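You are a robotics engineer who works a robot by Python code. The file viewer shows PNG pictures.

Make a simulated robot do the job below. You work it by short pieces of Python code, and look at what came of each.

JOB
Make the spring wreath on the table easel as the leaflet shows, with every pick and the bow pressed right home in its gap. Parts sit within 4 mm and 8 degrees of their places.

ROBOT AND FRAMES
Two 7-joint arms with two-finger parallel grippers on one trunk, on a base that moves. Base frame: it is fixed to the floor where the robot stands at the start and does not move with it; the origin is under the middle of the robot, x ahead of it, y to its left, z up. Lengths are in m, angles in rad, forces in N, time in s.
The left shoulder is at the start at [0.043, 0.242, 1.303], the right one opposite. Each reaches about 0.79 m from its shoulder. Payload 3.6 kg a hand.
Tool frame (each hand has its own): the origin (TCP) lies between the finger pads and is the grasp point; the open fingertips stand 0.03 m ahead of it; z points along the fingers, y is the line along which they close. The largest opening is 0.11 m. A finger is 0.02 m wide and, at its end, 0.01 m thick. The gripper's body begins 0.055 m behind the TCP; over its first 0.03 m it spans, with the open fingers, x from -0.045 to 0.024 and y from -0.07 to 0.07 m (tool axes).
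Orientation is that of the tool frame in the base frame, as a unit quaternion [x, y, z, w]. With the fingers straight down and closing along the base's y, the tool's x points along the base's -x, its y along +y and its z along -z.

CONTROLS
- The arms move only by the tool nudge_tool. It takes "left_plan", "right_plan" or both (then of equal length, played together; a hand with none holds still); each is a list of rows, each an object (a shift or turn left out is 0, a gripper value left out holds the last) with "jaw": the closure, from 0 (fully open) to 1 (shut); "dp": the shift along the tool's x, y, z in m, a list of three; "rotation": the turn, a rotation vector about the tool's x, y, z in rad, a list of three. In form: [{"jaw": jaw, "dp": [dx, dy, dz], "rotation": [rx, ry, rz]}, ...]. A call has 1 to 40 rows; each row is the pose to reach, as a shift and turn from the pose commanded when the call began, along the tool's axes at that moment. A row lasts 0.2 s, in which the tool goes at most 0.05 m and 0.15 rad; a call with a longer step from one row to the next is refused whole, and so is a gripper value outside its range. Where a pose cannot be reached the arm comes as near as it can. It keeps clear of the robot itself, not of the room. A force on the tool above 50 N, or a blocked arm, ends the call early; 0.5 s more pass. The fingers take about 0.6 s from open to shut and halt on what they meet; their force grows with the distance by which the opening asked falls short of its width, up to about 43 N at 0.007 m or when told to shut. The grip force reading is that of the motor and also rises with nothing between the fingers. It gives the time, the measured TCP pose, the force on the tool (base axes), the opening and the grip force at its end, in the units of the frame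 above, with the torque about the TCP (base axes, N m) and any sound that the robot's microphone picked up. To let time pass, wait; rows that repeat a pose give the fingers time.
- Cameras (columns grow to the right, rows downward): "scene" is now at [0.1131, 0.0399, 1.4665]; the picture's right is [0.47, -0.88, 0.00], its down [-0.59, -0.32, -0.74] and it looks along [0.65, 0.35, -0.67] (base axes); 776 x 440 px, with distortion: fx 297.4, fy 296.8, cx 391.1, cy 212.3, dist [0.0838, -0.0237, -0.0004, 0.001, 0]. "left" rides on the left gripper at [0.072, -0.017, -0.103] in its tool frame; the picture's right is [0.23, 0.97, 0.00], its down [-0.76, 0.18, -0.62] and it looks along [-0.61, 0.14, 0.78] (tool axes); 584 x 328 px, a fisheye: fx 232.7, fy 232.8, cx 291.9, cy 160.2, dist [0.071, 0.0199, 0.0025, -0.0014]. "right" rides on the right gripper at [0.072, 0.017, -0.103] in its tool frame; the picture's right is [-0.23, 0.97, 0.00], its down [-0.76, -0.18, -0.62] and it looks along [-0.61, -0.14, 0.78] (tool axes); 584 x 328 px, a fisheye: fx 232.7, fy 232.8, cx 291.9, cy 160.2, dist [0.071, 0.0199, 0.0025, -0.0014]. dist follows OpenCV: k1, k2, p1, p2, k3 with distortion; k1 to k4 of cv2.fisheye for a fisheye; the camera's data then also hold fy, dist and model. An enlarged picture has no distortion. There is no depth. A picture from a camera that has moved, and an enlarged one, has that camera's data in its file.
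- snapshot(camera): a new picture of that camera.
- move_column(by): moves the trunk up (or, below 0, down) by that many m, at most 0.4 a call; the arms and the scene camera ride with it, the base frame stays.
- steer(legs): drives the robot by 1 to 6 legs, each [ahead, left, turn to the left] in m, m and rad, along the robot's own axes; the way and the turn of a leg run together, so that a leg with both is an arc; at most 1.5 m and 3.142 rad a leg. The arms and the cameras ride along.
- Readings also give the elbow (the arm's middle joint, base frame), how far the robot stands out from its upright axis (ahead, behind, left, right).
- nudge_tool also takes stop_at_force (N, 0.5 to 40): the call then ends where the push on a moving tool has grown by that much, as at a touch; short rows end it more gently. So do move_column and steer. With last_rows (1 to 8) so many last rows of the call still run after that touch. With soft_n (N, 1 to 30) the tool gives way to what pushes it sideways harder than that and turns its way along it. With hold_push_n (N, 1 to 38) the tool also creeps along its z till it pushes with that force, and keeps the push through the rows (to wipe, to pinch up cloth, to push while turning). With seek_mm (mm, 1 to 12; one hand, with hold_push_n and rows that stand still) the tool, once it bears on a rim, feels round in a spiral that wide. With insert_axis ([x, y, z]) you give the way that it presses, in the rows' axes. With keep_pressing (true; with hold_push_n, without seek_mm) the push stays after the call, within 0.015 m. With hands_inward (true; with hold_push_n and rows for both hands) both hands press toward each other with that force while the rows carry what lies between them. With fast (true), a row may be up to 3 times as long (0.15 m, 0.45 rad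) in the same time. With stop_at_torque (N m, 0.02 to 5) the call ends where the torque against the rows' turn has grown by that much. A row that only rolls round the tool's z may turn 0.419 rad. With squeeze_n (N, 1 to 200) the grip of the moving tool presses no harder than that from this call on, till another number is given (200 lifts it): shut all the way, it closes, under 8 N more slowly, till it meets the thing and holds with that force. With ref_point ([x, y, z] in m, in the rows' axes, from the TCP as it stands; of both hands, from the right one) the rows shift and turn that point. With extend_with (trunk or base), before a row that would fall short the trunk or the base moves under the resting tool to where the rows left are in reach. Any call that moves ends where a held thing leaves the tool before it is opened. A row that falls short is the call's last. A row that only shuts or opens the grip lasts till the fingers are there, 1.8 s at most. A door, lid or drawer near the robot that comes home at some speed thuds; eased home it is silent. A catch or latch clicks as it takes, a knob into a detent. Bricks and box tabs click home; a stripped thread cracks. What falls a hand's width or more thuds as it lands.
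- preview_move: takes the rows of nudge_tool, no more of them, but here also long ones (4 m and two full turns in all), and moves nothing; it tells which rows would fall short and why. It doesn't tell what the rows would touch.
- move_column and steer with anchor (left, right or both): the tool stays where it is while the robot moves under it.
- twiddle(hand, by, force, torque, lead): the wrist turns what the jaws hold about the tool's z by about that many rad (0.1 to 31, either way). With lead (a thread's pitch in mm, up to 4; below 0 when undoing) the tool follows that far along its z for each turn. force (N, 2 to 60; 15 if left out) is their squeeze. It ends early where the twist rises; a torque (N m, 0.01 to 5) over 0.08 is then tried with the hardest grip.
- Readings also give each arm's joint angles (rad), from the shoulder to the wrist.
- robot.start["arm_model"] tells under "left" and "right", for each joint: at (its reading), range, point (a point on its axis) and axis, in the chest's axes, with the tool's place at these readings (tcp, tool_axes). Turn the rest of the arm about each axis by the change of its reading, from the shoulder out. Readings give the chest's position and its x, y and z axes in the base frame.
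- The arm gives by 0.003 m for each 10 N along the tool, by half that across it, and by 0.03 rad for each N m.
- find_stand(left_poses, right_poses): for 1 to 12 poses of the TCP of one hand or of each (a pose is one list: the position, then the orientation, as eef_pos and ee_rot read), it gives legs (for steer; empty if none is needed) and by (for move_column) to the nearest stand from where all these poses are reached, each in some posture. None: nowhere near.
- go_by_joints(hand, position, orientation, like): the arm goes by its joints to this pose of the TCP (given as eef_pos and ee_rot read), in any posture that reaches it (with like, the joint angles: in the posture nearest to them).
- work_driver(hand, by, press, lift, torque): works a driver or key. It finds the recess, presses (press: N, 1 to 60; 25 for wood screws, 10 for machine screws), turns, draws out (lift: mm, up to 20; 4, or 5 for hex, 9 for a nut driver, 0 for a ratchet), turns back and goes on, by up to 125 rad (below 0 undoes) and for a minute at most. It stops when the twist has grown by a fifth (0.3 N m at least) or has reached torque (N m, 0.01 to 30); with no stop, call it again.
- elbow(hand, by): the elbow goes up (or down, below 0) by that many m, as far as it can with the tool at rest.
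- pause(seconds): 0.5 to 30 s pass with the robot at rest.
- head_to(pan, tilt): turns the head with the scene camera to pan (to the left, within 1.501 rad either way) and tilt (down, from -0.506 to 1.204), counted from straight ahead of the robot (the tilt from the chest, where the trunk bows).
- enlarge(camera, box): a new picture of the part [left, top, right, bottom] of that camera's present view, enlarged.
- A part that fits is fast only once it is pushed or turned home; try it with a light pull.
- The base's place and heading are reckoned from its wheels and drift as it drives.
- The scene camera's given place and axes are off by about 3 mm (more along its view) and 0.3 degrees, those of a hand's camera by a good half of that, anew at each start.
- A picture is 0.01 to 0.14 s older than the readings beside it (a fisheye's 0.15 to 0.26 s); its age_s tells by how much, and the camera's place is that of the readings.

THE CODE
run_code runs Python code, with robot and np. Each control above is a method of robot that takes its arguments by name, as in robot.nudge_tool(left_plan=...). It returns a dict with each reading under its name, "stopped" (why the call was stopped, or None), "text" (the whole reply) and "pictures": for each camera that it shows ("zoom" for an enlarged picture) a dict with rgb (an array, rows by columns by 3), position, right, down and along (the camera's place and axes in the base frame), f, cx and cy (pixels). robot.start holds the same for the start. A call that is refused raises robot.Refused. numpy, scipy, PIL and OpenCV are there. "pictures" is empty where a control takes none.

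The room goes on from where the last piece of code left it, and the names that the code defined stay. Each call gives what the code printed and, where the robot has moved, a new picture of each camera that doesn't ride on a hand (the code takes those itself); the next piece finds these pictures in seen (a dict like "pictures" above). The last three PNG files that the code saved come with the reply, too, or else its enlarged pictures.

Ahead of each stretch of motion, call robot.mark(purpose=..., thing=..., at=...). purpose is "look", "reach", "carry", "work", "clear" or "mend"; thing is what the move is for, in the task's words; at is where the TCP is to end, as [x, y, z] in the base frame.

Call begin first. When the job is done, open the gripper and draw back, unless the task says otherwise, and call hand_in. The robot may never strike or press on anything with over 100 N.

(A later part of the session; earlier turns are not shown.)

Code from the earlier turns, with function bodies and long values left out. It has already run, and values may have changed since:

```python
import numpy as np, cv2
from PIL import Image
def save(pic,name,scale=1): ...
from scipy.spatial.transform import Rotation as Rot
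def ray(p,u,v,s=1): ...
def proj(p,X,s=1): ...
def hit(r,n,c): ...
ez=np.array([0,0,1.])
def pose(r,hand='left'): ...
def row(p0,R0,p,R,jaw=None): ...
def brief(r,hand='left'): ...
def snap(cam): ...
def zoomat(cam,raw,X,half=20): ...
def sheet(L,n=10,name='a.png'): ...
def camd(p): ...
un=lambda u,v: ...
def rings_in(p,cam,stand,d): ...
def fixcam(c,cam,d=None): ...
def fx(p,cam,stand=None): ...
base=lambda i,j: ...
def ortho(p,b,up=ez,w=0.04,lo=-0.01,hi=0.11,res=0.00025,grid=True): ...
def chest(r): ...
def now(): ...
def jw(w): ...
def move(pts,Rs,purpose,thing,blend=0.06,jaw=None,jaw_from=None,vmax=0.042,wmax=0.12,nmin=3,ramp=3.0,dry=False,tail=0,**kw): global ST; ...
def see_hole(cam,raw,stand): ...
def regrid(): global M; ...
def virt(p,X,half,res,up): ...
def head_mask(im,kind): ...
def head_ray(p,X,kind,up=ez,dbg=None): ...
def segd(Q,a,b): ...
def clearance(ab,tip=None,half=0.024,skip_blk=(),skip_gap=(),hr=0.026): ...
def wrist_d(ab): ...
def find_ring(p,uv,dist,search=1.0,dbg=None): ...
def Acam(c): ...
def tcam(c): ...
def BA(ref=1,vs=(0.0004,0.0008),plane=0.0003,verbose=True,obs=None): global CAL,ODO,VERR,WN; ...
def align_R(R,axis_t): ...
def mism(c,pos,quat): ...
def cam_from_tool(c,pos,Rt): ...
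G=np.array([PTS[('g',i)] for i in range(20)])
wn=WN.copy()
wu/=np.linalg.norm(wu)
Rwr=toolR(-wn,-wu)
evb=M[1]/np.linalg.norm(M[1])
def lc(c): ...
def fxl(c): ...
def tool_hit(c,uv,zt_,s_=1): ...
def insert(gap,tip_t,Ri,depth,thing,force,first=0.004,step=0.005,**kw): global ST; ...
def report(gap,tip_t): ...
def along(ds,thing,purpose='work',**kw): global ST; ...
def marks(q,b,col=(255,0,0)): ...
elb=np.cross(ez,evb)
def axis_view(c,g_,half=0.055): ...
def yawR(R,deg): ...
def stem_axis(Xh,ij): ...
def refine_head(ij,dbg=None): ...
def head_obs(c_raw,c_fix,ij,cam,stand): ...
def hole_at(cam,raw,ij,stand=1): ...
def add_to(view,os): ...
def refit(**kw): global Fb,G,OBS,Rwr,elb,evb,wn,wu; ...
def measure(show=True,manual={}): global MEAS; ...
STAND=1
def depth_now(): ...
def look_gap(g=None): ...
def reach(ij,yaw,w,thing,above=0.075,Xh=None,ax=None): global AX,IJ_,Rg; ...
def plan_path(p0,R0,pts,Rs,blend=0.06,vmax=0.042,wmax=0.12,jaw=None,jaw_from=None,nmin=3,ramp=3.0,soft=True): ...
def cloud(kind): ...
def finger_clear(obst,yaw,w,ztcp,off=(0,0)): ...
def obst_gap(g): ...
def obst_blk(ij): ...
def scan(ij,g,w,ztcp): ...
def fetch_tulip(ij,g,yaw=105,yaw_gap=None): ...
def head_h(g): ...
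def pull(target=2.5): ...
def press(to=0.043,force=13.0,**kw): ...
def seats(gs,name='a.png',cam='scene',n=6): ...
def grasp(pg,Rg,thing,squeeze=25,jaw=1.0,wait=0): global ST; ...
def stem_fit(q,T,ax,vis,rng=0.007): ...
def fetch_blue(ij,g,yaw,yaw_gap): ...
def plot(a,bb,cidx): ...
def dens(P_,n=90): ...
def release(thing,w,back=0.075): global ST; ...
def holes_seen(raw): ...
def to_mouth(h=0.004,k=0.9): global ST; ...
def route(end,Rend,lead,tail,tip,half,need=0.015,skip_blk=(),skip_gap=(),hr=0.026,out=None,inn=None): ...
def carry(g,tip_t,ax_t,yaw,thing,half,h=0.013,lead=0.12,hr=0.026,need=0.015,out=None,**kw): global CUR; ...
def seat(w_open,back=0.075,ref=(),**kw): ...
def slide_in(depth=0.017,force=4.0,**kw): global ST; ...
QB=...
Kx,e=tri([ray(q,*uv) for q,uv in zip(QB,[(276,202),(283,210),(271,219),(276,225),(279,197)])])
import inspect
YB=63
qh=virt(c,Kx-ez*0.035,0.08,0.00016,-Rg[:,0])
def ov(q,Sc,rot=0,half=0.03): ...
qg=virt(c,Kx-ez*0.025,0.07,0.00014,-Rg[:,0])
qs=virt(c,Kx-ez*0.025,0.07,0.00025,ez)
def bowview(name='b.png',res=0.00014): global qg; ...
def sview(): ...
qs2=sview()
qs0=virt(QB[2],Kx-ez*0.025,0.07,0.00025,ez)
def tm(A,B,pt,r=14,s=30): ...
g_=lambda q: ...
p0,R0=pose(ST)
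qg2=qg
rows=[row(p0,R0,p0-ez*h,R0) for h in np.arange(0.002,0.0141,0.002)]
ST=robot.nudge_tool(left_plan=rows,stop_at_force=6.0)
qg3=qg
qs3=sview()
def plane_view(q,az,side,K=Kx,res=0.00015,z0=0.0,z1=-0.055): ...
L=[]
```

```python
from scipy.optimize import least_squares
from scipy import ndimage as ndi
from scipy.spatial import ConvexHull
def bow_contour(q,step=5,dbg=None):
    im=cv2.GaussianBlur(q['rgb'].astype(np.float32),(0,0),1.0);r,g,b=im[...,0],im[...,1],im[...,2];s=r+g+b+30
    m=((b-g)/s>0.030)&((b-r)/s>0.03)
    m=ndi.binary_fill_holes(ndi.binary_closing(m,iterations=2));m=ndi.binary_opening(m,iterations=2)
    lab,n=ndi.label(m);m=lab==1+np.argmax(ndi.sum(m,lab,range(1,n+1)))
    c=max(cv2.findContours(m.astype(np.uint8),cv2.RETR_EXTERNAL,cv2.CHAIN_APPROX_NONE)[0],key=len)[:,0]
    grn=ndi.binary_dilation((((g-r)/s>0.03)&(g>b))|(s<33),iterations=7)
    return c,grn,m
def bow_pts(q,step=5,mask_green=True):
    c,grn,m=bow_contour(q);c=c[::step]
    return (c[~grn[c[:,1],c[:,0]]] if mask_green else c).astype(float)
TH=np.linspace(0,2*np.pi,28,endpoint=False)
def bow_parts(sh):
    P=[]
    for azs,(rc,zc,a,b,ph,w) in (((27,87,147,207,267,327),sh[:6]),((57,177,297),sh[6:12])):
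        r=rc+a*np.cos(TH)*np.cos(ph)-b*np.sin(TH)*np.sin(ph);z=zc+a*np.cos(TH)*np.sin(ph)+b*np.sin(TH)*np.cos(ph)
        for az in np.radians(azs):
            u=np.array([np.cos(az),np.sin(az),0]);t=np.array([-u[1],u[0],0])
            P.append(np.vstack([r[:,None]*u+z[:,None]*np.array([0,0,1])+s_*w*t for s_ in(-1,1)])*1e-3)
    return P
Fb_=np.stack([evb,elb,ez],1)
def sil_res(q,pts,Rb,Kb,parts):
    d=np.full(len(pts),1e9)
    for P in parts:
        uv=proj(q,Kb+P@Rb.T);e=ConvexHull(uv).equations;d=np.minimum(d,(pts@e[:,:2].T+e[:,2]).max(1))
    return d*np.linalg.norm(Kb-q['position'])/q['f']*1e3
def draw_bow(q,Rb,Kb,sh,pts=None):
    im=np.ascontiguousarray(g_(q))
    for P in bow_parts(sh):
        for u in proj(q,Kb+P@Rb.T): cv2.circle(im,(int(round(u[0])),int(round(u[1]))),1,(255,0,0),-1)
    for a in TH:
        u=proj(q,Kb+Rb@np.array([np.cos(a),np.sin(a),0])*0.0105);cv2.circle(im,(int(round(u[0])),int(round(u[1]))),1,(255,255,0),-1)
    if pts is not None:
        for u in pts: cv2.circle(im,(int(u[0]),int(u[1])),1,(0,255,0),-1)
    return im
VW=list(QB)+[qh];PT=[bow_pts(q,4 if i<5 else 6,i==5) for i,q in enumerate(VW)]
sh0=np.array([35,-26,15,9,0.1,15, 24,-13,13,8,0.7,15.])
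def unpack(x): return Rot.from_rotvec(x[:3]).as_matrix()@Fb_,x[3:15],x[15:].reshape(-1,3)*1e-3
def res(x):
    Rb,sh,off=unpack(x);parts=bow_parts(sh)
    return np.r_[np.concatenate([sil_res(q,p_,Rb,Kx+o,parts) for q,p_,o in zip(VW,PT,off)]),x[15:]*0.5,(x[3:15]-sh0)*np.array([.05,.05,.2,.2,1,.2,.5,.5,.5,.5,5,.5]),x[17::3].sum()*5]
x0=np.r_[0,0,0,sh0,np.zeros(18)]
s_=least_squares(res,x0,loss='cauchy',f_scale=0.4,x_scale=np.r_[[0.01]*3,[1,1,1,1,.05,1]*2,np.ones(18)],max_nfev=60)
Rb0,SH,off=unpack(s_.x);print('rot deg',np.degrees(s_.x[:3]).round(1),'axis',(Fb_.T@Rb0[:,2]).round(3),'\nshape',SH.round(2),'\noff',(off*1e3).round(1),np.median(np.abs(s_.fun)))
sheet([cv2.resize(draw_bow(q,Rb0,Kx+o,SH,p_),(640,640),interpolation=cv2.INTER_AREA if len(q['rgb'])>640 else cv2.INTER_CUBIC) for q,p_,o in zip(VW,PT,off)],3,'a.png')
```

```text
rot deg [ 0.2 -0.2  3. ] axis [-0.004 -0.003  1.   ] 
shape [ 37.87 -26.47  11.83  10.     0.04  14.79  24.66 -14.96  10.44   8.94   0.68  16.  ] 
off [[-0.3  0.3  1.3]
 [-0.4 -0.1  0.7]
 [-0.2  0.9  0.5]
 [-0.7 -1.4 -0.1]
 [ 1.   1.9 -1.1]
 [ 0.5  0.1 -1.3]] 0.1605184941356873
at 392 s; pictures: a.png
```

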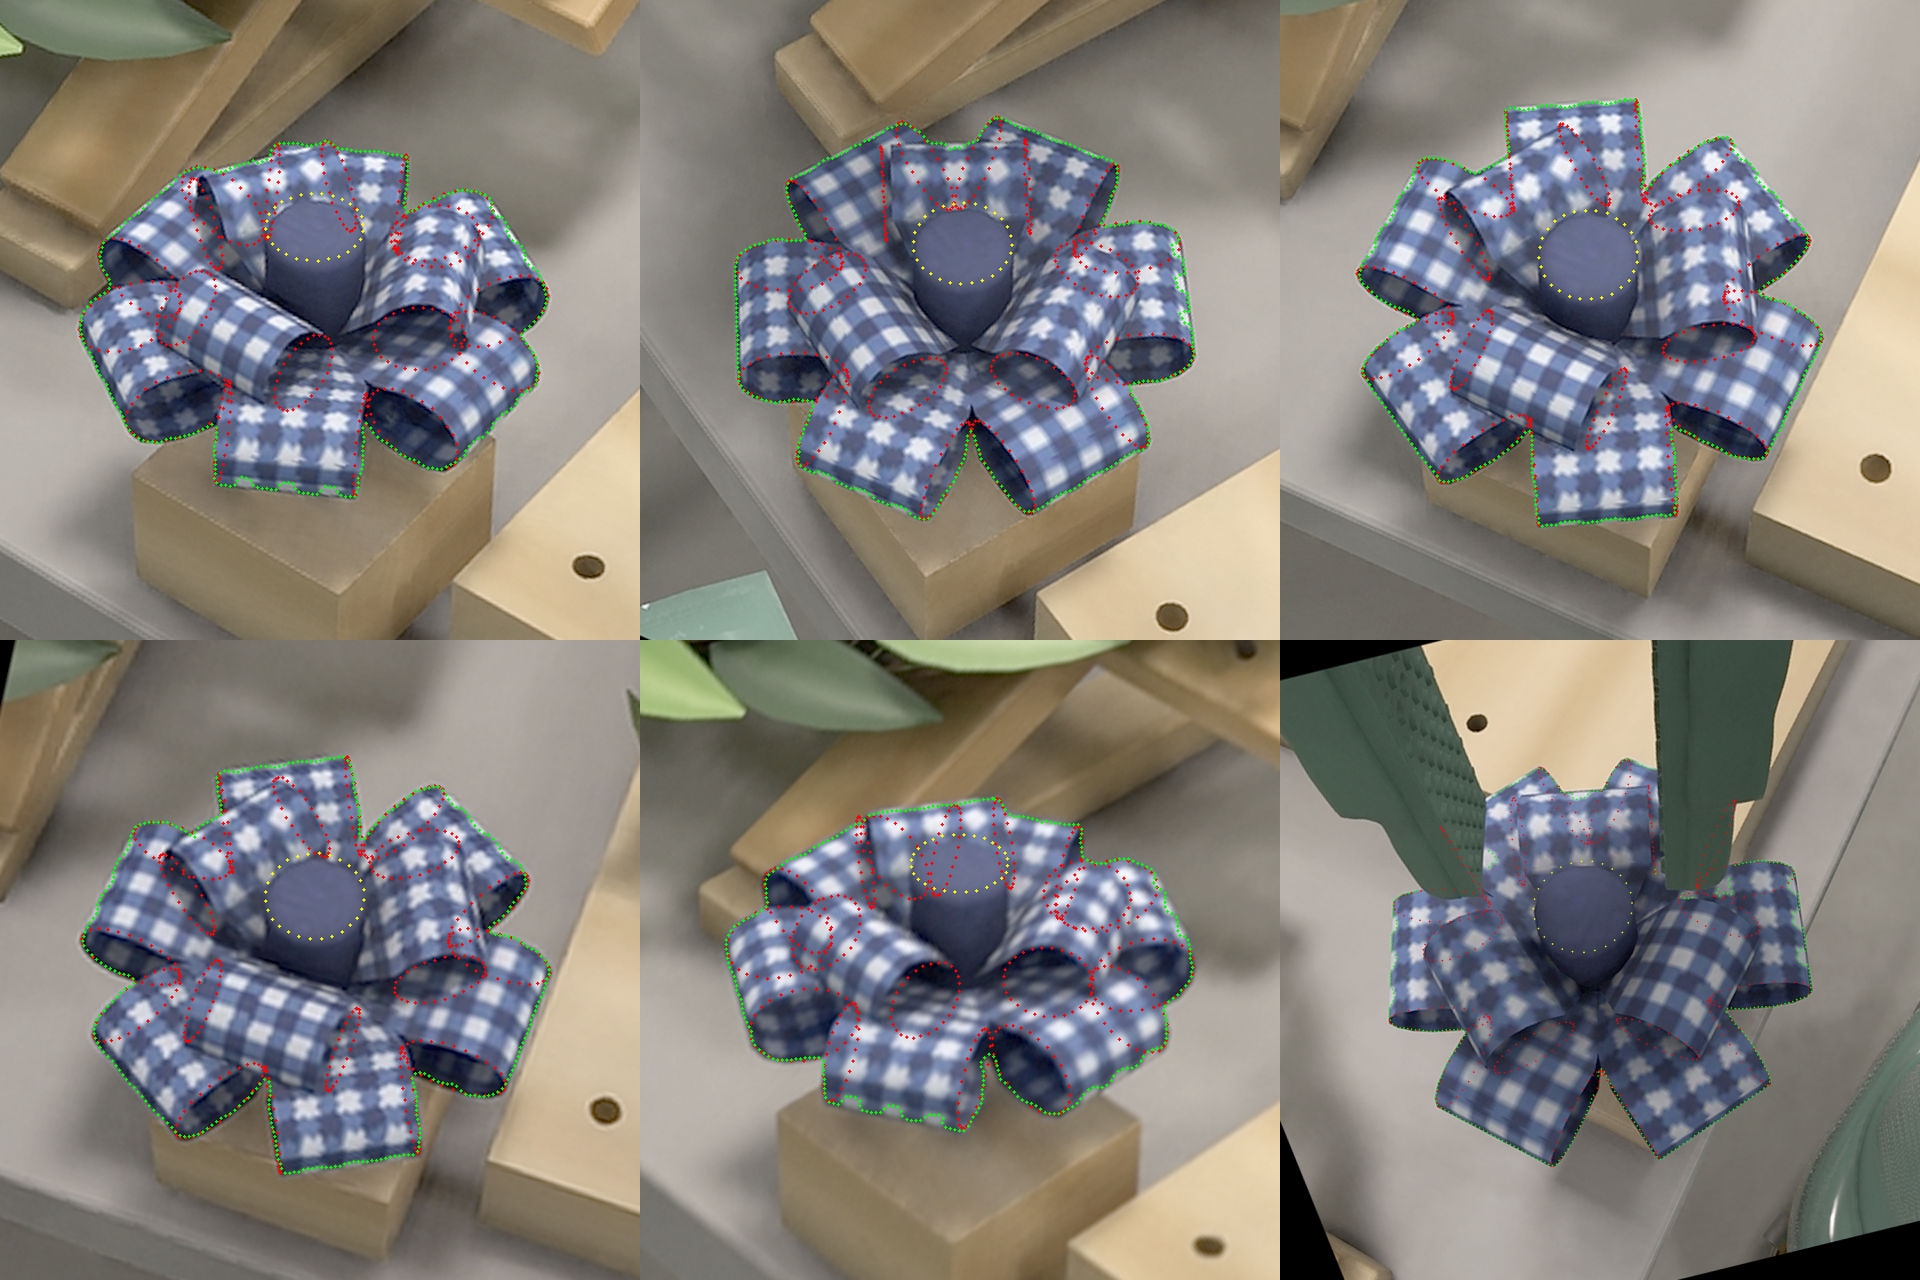

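```python
PARTS=bow_parts(SH)
def fit_bow(q,Rb,Kb,mask_green=True,step=5):
    pts=bow_pts(q,step,mask_green)
    f=lambda x:sil_res(q,pts,Rot.from_rotvec(x[:3]).as_matrix()@Rb,Kb+x[3:]*1e-3,PARTS)
    x=np.zeros(6)
    for fs in(2.0,0.6,0.25): s=least_squares(f,x,loss='cauchy',f_scale=fs,x_scale=[.02]*3+[1]*3,max_nfev=40);x=s.x
    return Rot.from_rotvec(x[:3]).as_matrix()@Rb,Kb+x[3:]*1e-3,pts,np.median(np.abs(s.fun))
p,R=pose(ST);L=[]
for n,q in(('hover',qh),('4mm',qg2),('now',qg3)):
    Rb,Kb,pts,e=fit_bow(q,Rb0,Kx);print(n,'K-Kx',((Kb-Kx)*1e3).round(1),'axis',Rb[:,2].round(3),'err',round(e,2),len(pts))
    L.append(draw_bow(q,Rb,Kb,SH,pts))
print('knot top in tool',(R.T@(Kb-p)*1e3).round(1),'axis in tool',(R.T@-Rb[:,2]).round(3))
Image.fromarray(L[-1]).save('a.png')
```

```text
hover K-Kx [ 0.6  0.1 -1.2] axis [-0.001 -0.007  1.   ] err 0.09 419
4mm K-Kx [-1.8  0.6 -1.1] axis [-0.036 -0.001  0.999] err 0.12 429
now K-Kx [-2.6 -0.9 -2.2] axis [-0.034 -0.008  0.999] err 0.14 431
knot top in tool [ 2.4 -0.3 23.3] axis in tool [-0.011  0.029  1.   ]
at 392 s; pictures: a.png
```

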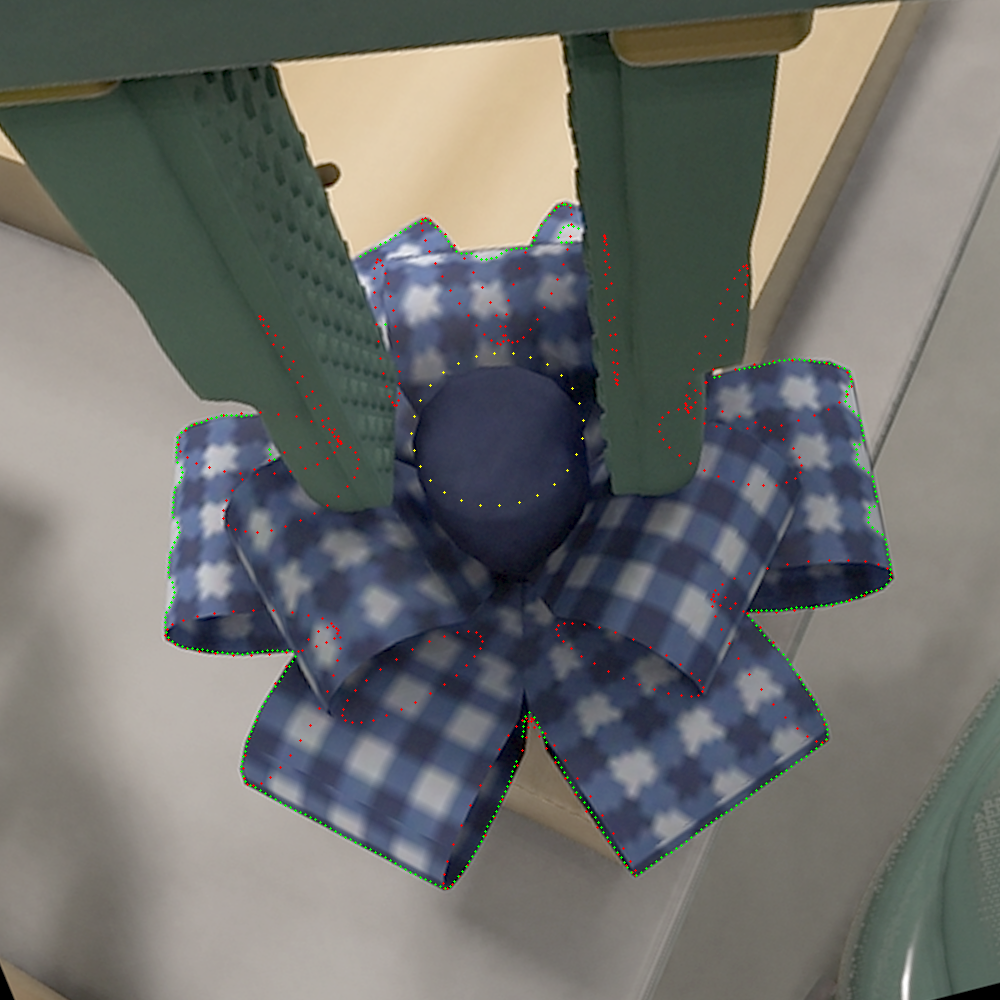

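```python
p0,R0=pose(ST)
robot.mark(purpose='reach',thing='bow',at=(p0-ez*0.0005).tolist())
ST=robot.nudge_tool(left_plan=[{'jaw':1.0,'dp':[0,0,0.0005]}]*5,squeeze_n=28);brief(ST);print({k:v for k,v in ST.items() if 'left' in k and 'force' in k},ST.get('heard'))
def bow_in_hand(name='a.png',Kt=None,Rt_=None):
    global BK,BR,qb
    p,R=pose(ST);Kb=p+R@BK;Rb=R@BR
    z=zoomat('left',snap('left'),Kb-Rb[:,2]*0.02,110);c=fx(lc(z),'left',STAND);qb=virt(c,Kb-Rb[:,2]*0.025,0.07,0.00014,-R[:,0])
    Rb,Kb,pts,e=fit_bow(qb,Rb,Kb);BK=R.T@(Kb-p);BR=R.T@Rb
    print('knot top in tool',(BK*1e3).round(1),'axis in tool',(-BR[:,2]).round(3),'err',round(e,2),len(pts))
    Image.fromarray(draw_bow(qb,Rb,Kb,SH,pts)).save(name)
BK=R.T@(Kb-p);BR=R.T@Rb
bow_in_hand()
```

```text
t 393.1 stop None pos [0.4997, 0.4548, 0.951] F [-0.8, 0.0, 10.7] T [0.07, 0.08, -0.04] w 0.0174 g 25.0 q [1.407, 0.892, -1.909, 2.262, 1.553, -1.522, 0.988]
{'left_ft_force': [-0.8, 0.0, 10.7], 'left_mean force': [-0.07, 0.34, 9.98], 'left_grip_force': 25.0} None
knot top in tool [ 2.   5.2 32. ] axis in tool [-0.089 -0.172  0.981] err 0.74 392
at 393 s; pictures: scene, a.png
```

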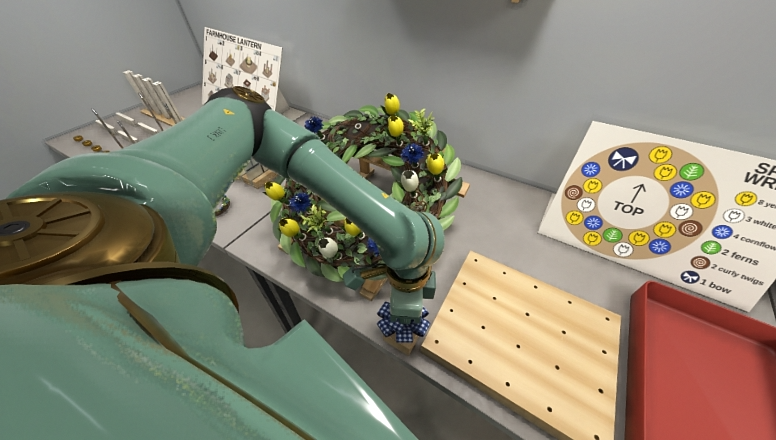

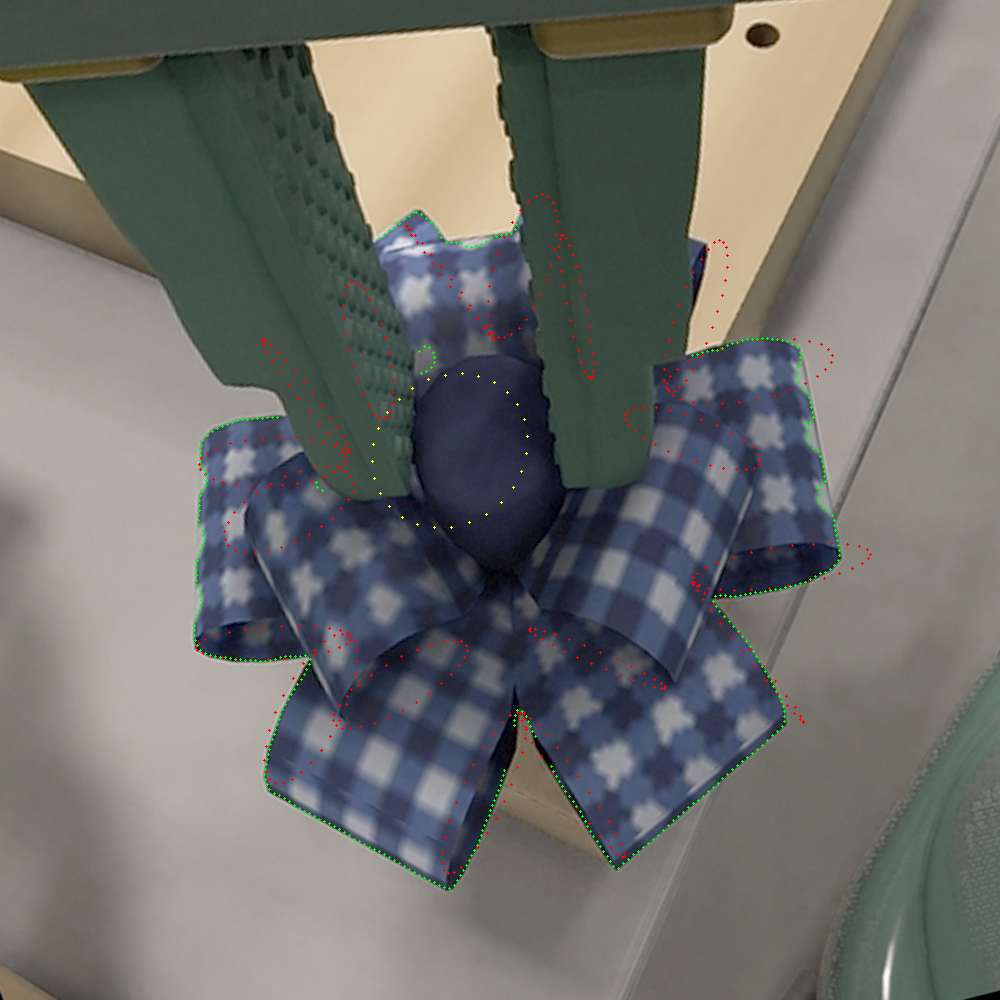

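```python
def fit_bow(q,Rb,Kb,mask_green=True,step=5,ydir=None,s0=1.0):
    pts=bow_pts(q,step,mask_green);ydir=pose(ST)[1][:,1] if ydir is None else ydir
    def M(x): return (np.eye(3)+(x[6]-1)*np.outer(ydir,ydir))@Rot.from_rotvec(x[:3]).as_matrix()@Rb
    f=lambda x:sil_res(q,pts,M(x),Kb+x[3:6]*1e-3,PARTS)
    x=np.r_[np.zeros(6),s0]
    for fs in(2.0,0.6,0.25): s=least_squares(f,x,loss='cauchy',f_scale=fs,x_scale=[.02]*3+[1]*3+[.02],max_nfev=40);x=s.x
    return Rot.from_rotvec(x[:3]).as_matrix()@Rb,Kb+x[3:6]*1e-3,pts,np.median(np.abs(s.fun)),x[6],M(x)
def bow_in_hand(name='a.png',mask_green=True):
    global BK,BR,qb,BS
    p,R=pose(ST);Kb=p+R@BK;Rb=R@BR
    z=zoomat('left',snap('left'),Kb-Rb[:,2]*0.02,110);c=fx(lc(z),'left',STAND);qb=virt(c,Kb-Rb[:,2]*0.025,0.07,0.00014,-R[:,0])
    Rb,Kb,pts,e,BS,M_=fit_bow(qb,Rb,Kb,mask_green,s0=BS);BK=R.T@(Kb-p);BR=R.T@Rb
    print('knot top in tool',(BK*1e3).round(1),'axis in tool',(-BR[:,2]).round(3),'scale',round(BS,3),'err',round(e,2),len(pts),'| knot - start',((Kb-Kx)*1e3).round(1))
    Image.fromarray(draw_bow(qb,M_,Kb,SH,pts)).save(name)
p,R=pose(ST);BK=np.array([2.4,-0.3,24.3])*1e-3;BR=R.T@Rb0;BS=0.88
bow_in_hand('a.png')
p0,R0=pose(ST)
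rows=[row(p0,R0,p0+ez*h,R0) for h in (0.003,0.007,0.011,0.013,0.013,0.013,0.013)]
robot.mark(purpose='carry',thing='bow',at=(p0+ez*0.012).tolist())
ST=robot.nudge_tool(left_plan=rows);brief(ST);print({k:v for k,v in ST.items() if 'left' in k and 'force' in k},ST.get('heard'))
bow_in_hand('b.png')
```

```text
knot top in tool [ 2.7  1.1 22.6] axis in tool [-0.001 -0.037  0.999] scale 0.883 err 0.2 399 | knot - start [-0.7  0.7  1. ]
t 394.5 stop None pos [0.4979, 0.455, 0.9618] F [0.6, -0.5, -0.2] T [0.05, -0.04, 0.01] w 0.0174 g 24.3 q [1.431, 0.901, -1.904, 2.29, 1.578, -1.539, 1.007]
{'left_ft_force': [0.6, -0.5, -0.2], 'left_mean force': [0.74, 0.26, -0.21], 'left_grip_force': 24.3} None
knot top in tool [ 2.8  1.3 22.7] axis in tool [-0.004 -0.042  0.999] scale 0.877 err 0.23 401 | knot - start [-2.3  1.1 11.7]
at 395 s; pictures: scene, a.png, b.png
```

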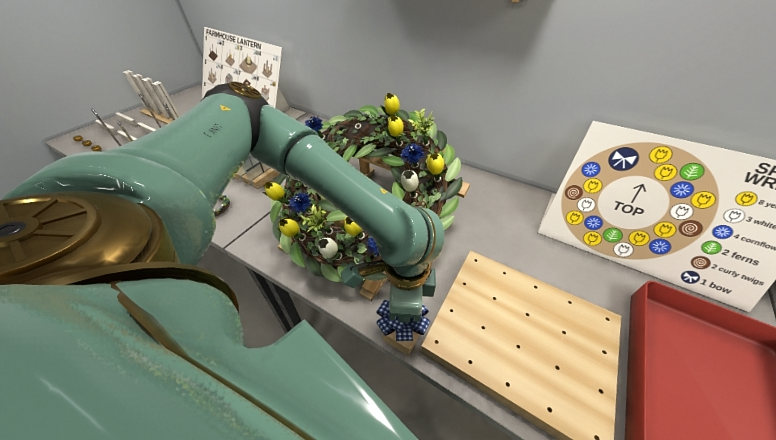

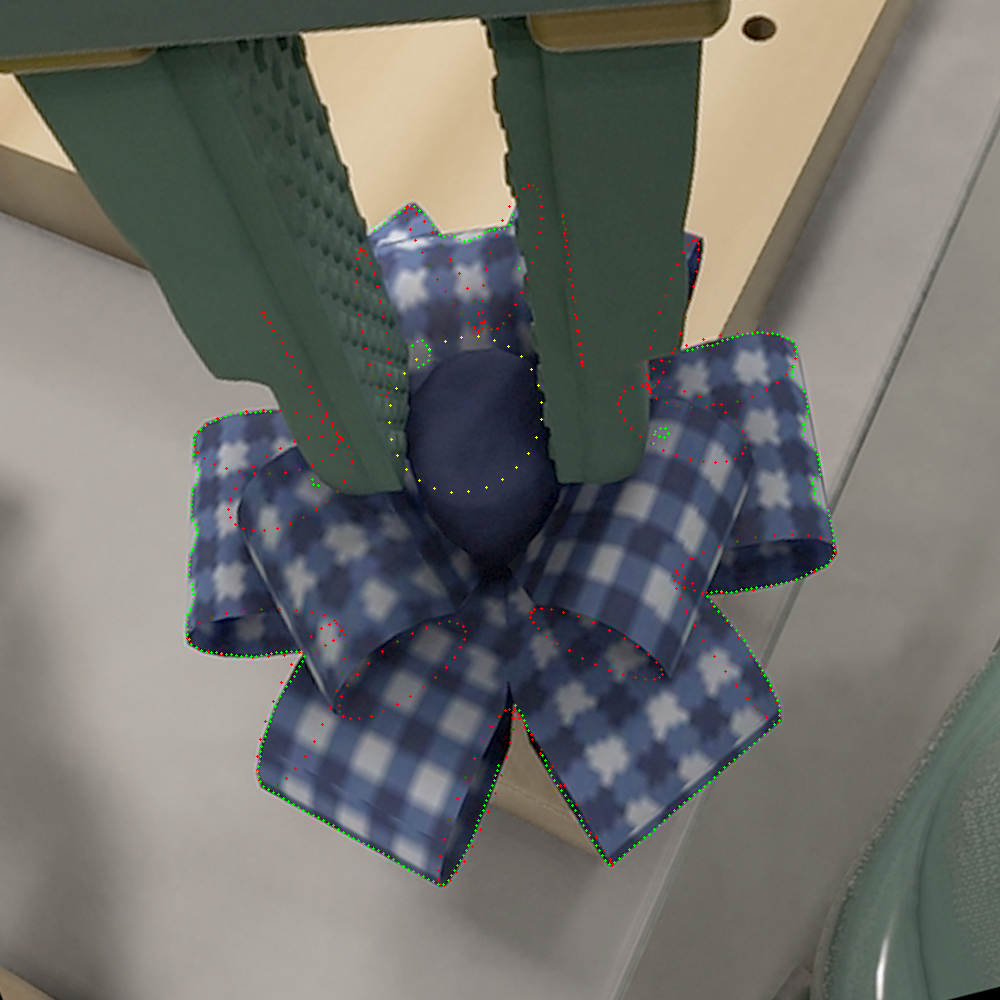

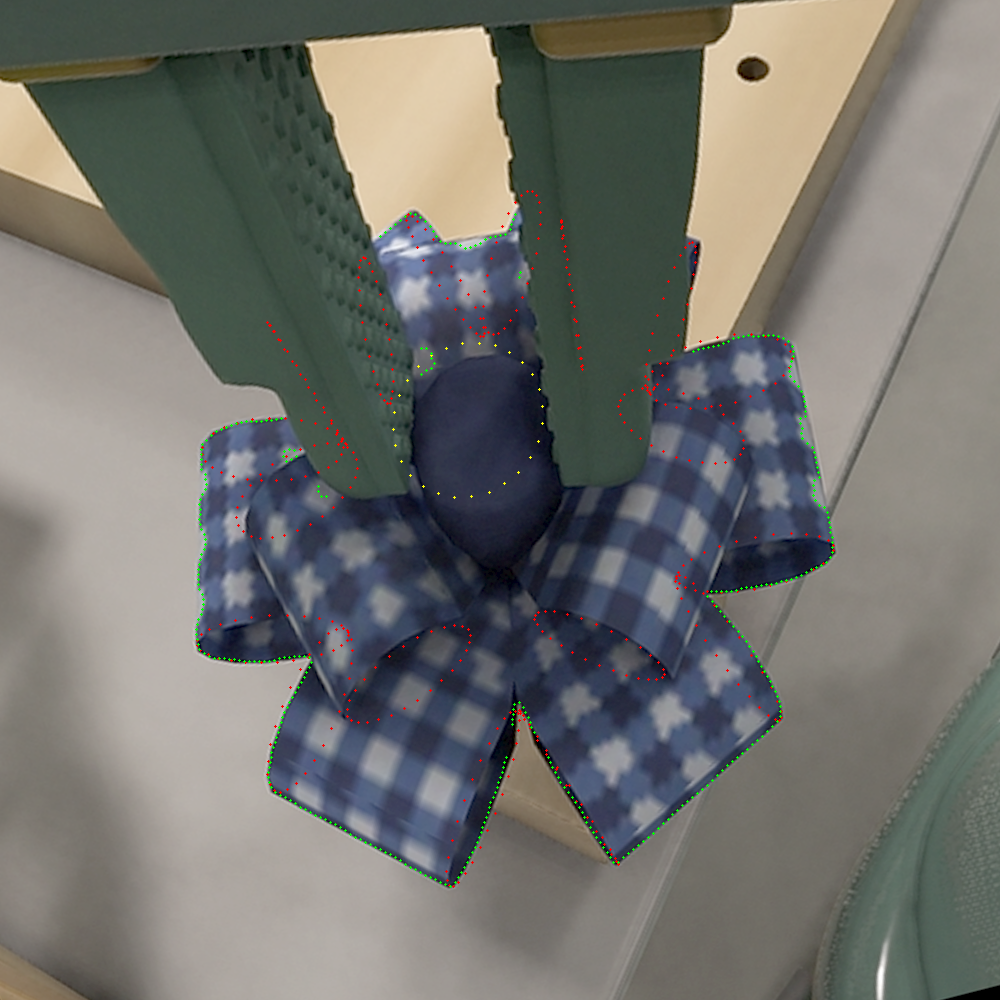

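```python
src=inspect.getsource(clearance).replace("    pts=np.array(pts);best={};","    pts+=EXTRA\n    pts=np.array(pts);best={};")
EXTRA=[[0.003+0.042*np.cos(a),0.042*np.sin(a),0.049,0.013] for a in np.linspace(0,2*np.pi,12,endpoint=False)]
exec(src)
BOW_IN=False
tip_t=np.array([0.0025,0.0005,0.1187]);ax_t=np.array([-0.003,0.005,1.0])
r_=carry(19,tip_t,ax_t,YB,'bow',0.009,h=0.018,lead=0.07,hr=0.035,need=0.018,vmax=0.036)
if r_ is not None:
    print(ST.get('heard'));report(G[19],tip_t)
    rl=snap('left');save(rl,'a.png',2)
    raw=snap('scene');z=zoomat('scene',raw,G[19]+wn*0.04,36);c=fx(z,'scene',STAND);q=virt(c,G[19]+wn*0.045,0.075,0.00018,wn);im=g_(q)
    p,R=pose(ST)
    for h in np.arange(0,0.06,0.01): u=proj(q,p+R@(tip_t-ax_t*h));cv2.circle(im,(int(u[0]),int(u[1])),2,(255,0,0),-1)
    cv2.drawMarker(im,tuple(int(round(a)) for a in proj(q,G[19])),(0,255,255),0,16);Image.fromarray(im).save('b.png')
```

```text
route 0.66 m 21 rows [(7, 18), (8, 20), (0, 32), (6, 33)] (np.float64(0.27), np.float64(0.528))
t 399.8 stop None pos [0.7286, 0.8335, 1.1672] F [0.5, 0.7, -0.4] T [0.0, 0.0, 0.01] w 0.0138 g 24.4 q [1.7, 1.232, -1.508, 1.189, 1.939, -1.538, -0.506]
   off mm [ 0.4 -0.3 -4.5] mrad [-3.6  8.1 -1.2] 23 rows
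None
t 399.8 stop None | tip xy [ 2.5 -0.7] depth -13.8 F(wreath axes) [-0.4  0.6  0.6] T [-0.   -0.   -0.01] w 0.0138 g 24.4 []
at 400 s; pictures: scene, a.png, b.png
```

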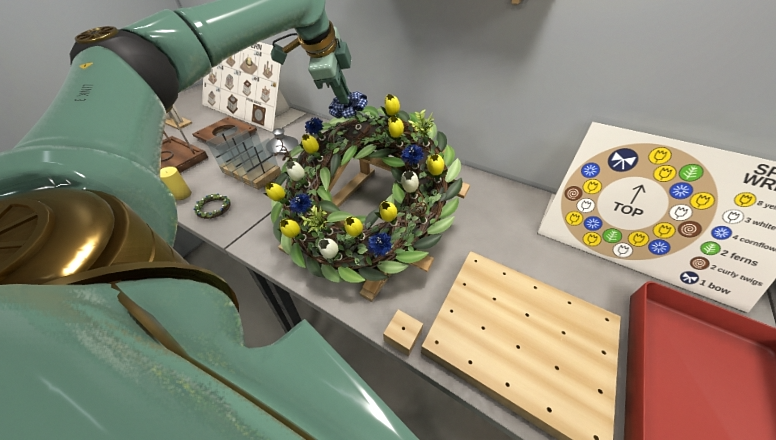

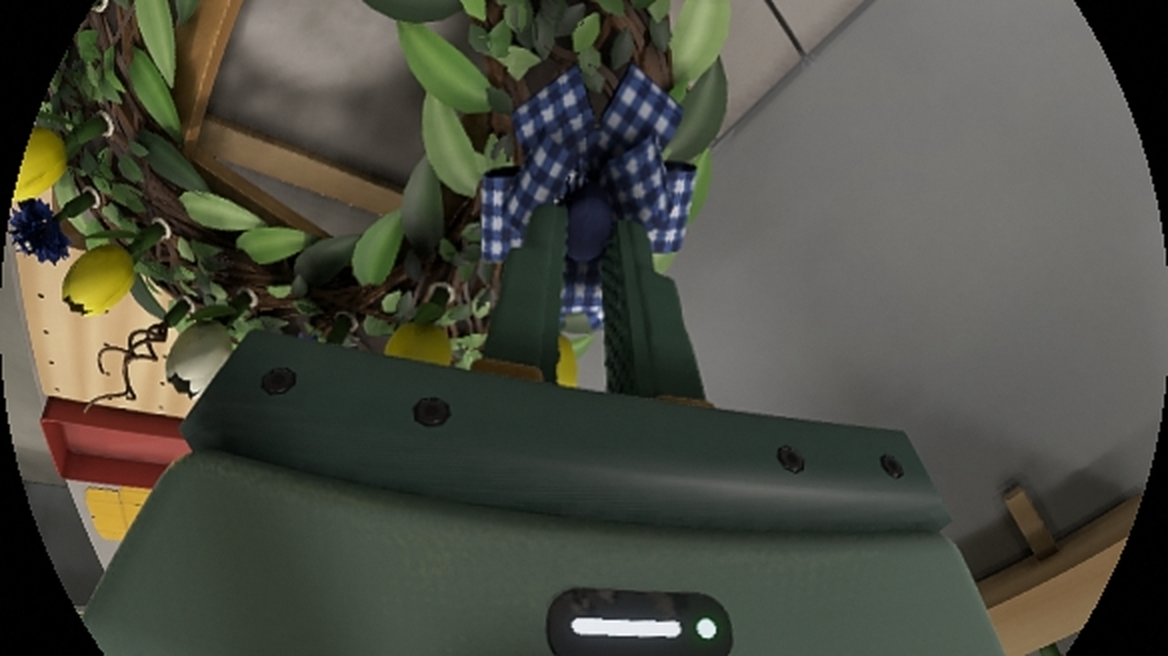

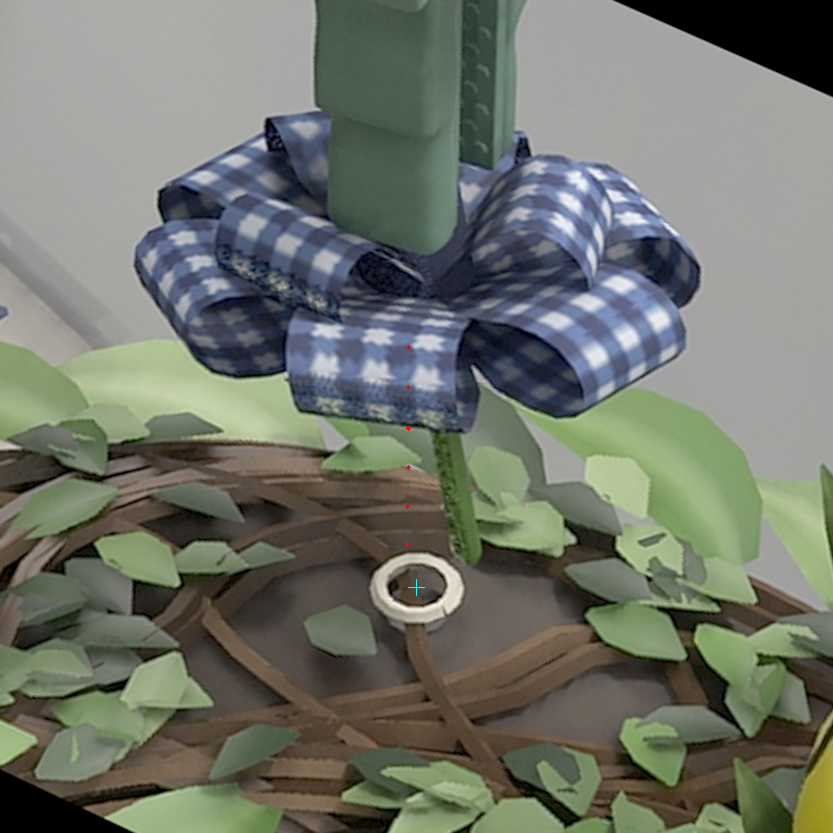

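```python
BS=0.78
BK=np.array([2.8,0,22.7])*1e-3
def bow_contour(q,step=5,dbg=None):
    im=cv2.GaussianBlur(q['rgb'].astype(np.float32),(0,0),1.0);r,g,b=im[...,0],im[...,1],im[...,2];s=r+g+b+30
    m=((b-g)/s>0.030)&((b-r)/s>0.03)
    m=ndi.binary_fill_holes(ndi.binary_closing(m,iterations=2));m=ndi.binary_opening(m,iterations=2)
    lab,n=ndi.label(m);m=lab==1+np.argmax(ndi.sum(m,lab,range(1,n+1)))
    c=max(cv2.findContours(m.astype(np.uint8),cv2.RETR_EXTERNAL,cv2.CHAIN_APPROX_NONE)[0],key=len)[:,0]
    p,R=pose(ST);fm=np.zeros(m.shape,np.uint8);w=ST['left_gripper_width']/2
    for s_ in(-1,1):
        for z0,z1,th in((0.031,0.01,0.011),(0.01,-0.05,0.018)):
            P=np.array([[x,s_*(w+y),z] for x in(-.011,.011) for y in(-0.001,th) for z in(z0,z1)]);cv2.fillConvexPoly(fm,cv2.convexHull(proj(q,p+P@R.T).astype(np.int32)),1)
    return c,ndi.binary_dilation(fm>0,iterations=8),m
bow_in_hand('a.png')
p,R=pose(ST);qs5=q
Rb,Kb,pts,e,s_sc,M_=fit_bow(qs5,R@BR,p+R@BK,True,s0=BS)
print('scene: knot',(R.T@(Kb-p)*1e3).round(1),'axis',(R.T@-Rb[:,2]).round(3),s_sc,e)
im=draw_bow(qs5,M_,Kb,SH,pts)
for h in np.arange(0.05,0.101,0.01):
    for col,X in(((255,255,0),p+R@(BK-BR[:,2]*h)),((0,255,255),Kb-Rb[:,2]*h)): u=proj(qs5,X);cv2.circle(im,(int(u[0]),int(u[1])),2,col,-1)
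Image.fromarray(im).save('b.png');print('scene right in tool',(R.T@qs5['right']).round(2),'down',(R.T@qs5['down']).round(2))
```

```text
knot top in tool [ 5.8  1.2 19.8] axis in tool [-0.129 -0.054  0.99 ] scale 0.713 err 0.27 350 | knot - start [234.2 383.3 221. ]
scene: knot [ 3.3 -6.6 17.3] axis [-0.157  0.028  0.987] 0.6356185376771345 0.23808429438053463
scene right in tool [-0.91  0.41 -0.01] down [-0.29 -0.63  0.72]
at 400 s; pictures: a.png, b.png
```

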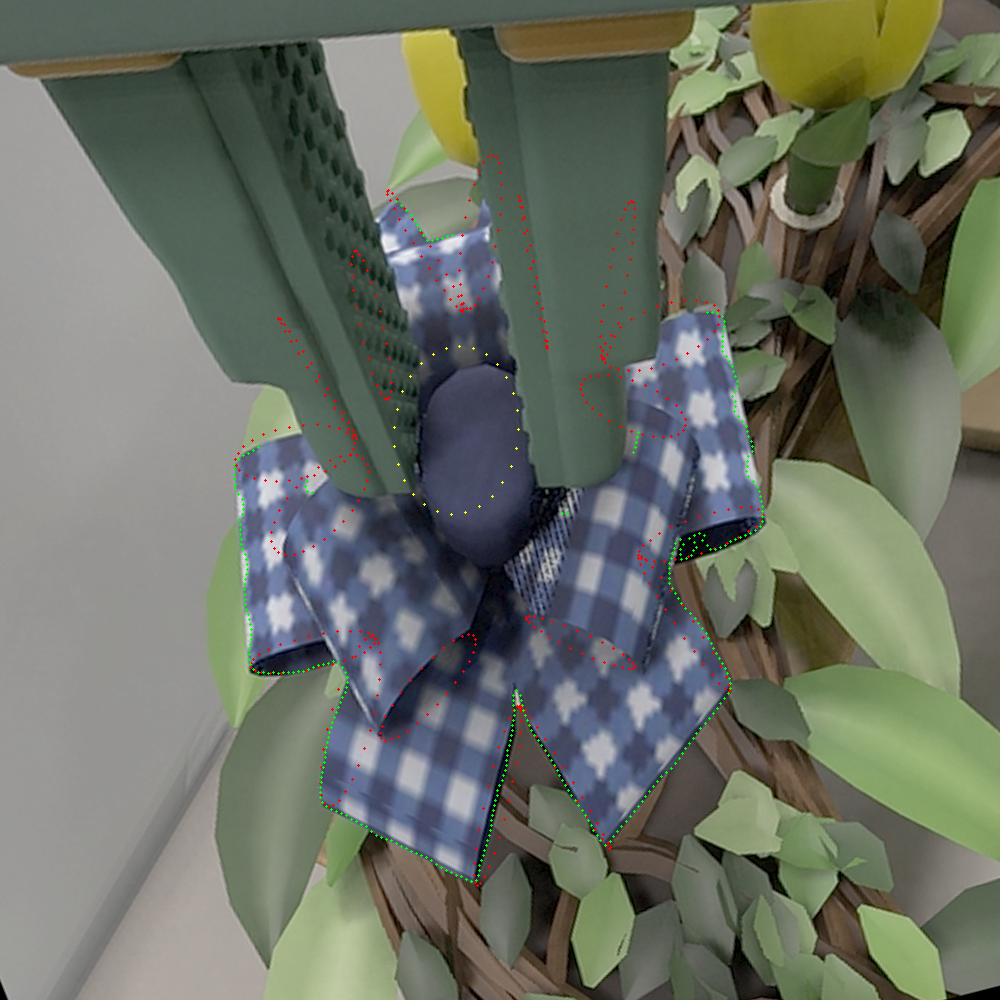

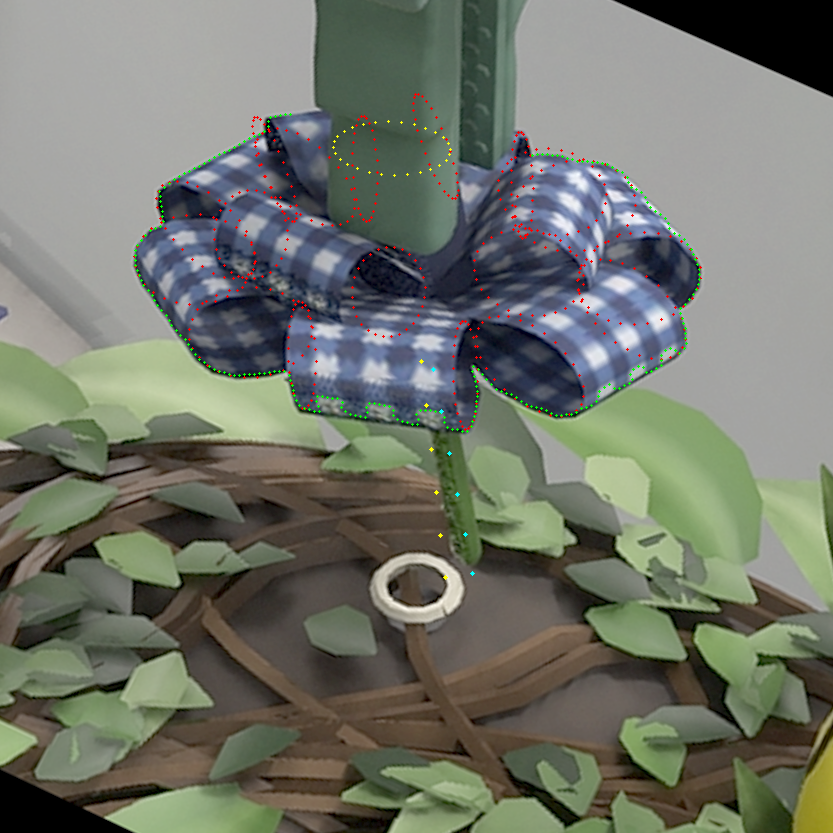

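```python
def ring_views(idx,name='a.png',n=5,cam='left'):
    global RV
    raw=snap(cam);L=[];RV={}
    for g in idx:
        z=zoomat(cam,raw,G[g],22)
        if z is None: continue
        c=fx(lc(z) if cam=='left' else z,cam,STAND);q=virt(c,G[g],0.015,0.0001,wu);RV[g]=q;im=np.ascontiguousarray(g_(q));cv2.putText(im,str(g),(5,22),0,0.8,(255,255,0),2)
        e1=np.cross(wn,wu)
        for a in np.linspace(0,2*np.pi,36,endpoint=False): u=proj(q,G[g]+0.0085*(np.cos(a)*wu+np.sin(a)*e1));cv2.circle(im,(int(round(u[0])),int(round(u[1]))),1,(255,0,0),-1)
        L.append(im)
    sheet(L,min(n,len(L)),name)
ring_views([0,1,3,4,5,6,7,8,9,10,11,13,15,16,17,18])
p,R=pose(ST)
raw=snap('scene');z=zoomat('scene',raw,G[19]+wn*0.015,25);c=fx(z,'scene',STAND);qt=virt(c,G[19]+wn*0.015,0.03,0.00008,wn);im=np.ascontiguousarray(g_(qt))
for a in np.linspace(0,2*np.pi,36,endpoint=False): u=proj(qt,G[19]+0.0085*(np.cos(a)*wu+np.sin(a)*np.cross(wn,wu)));cv2.circle(im,(int(round(u[0])),int(round(u[1]))),1,(255,0,0),-1)
Image.fromarray(im).save('b.png')
print(find_ring(c,proj(c,G[19]),(G[19]-c['position'])@c['along'],0.6),proj(c,G[19]))
```

```text
(array([417.4887, 271.2539]), array([45.0002, 57.4595])) [416.5517 270.7108]
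at 400 s; pictures: a.png, b.png
```

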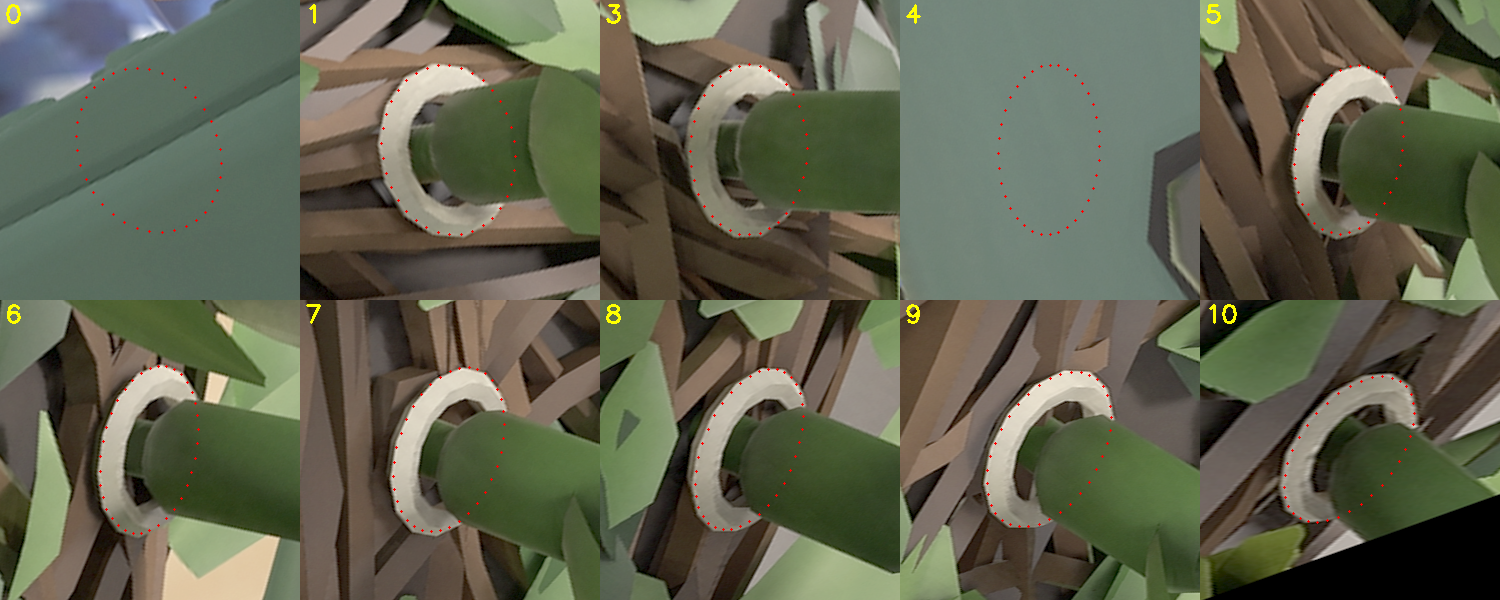

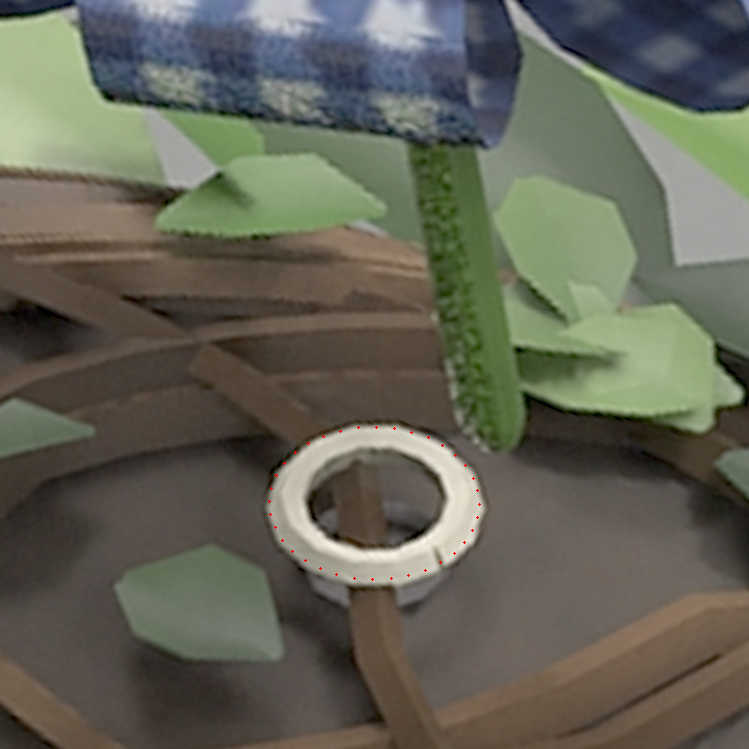

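```python
p,R=pose(ST)
Cb=p+R@(BK-BR[:,2]*0.0265);uc=proj(qb,Cb);print('rosette centre px',uc,'tool',(R.T@(Cb-p)*1e3).round(1))
def plane(q,a,b):
    o,d1=ray(q,*a);_,d2=ray(q,*b);n=np.cross(d1,d2);return o,n/np.linalg.norm(n)
for ku in ((470,437),(474,437),(478,437)):
    oh,nh=plane(qb,ku,uc);os_,ns=plane(qt,(443,148),(492,415))
    ax=np.cross(nh,ns);ax/=np.linalg.norm(ax);ax*=np.sign(ax@R[:,2])
    T=hit(ray(qt,492,415),nh,oh)+ax*0.003
    Kk=T-ax*((R.T@(T-p))[2]-0.021)/(R.T@ax)[2]
    print(ku,'tip tool',(R.T@(T-p)*1e3).round(1),'axis',(R.T@ax).round(3),'at knot',(R.T@(Kk-p)*1e3).round(1),'rel gap',(Rwr.T@(T-G[19])*1e3).round(1))
im=np.ascontiguousarray(cv2.resize(g_(qb)[300:750,330:680],None,fx=2,fy=2,interpolation=cv2.INTER_CUBIC))
for x in range(340,680,20):
    for y in range(300,750,20): cv2.circle(im,((x-330)*2,(y-300)*2),1,(255,0,0),-1)
cv2.circle(im,(int((uc[0]-330)*2),int((uc[1]-300)*2)),4,(0,255,0),-1);cv2.circle(im,((474-330)*2,(437-300)*2),4,(255,255,0),-1)
Image.fromarray(im).save('a.png')
```

```text
rosette centre px [492.2141 492.7659] tool [ 2.4 -0.2 46.1]
(470, 437) tip tool [ -9.9   0.4 117.9] axis [-0.163  0.007  0.987] at knot [ 6.1 -0.2 21. ] rel gap [ -3.1 -11.7 -14.6]
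(474, 437) tip tool [ -9.4   1.6 119.1] axis [-0.154  0.023  0.988] at knot [ 5.8 -0.7 21. ] rel gap [ -3.9 -10.8 -13.4]
(478, 437) tip tool [ -8.9   2.8 120.4] axis [-0.144  0.039  0.989] at knot [ 5.6 -1.1 21. ] rel gap [ -4.7  -9.8 -12. ]
at 400 s; pictures: a.png
```

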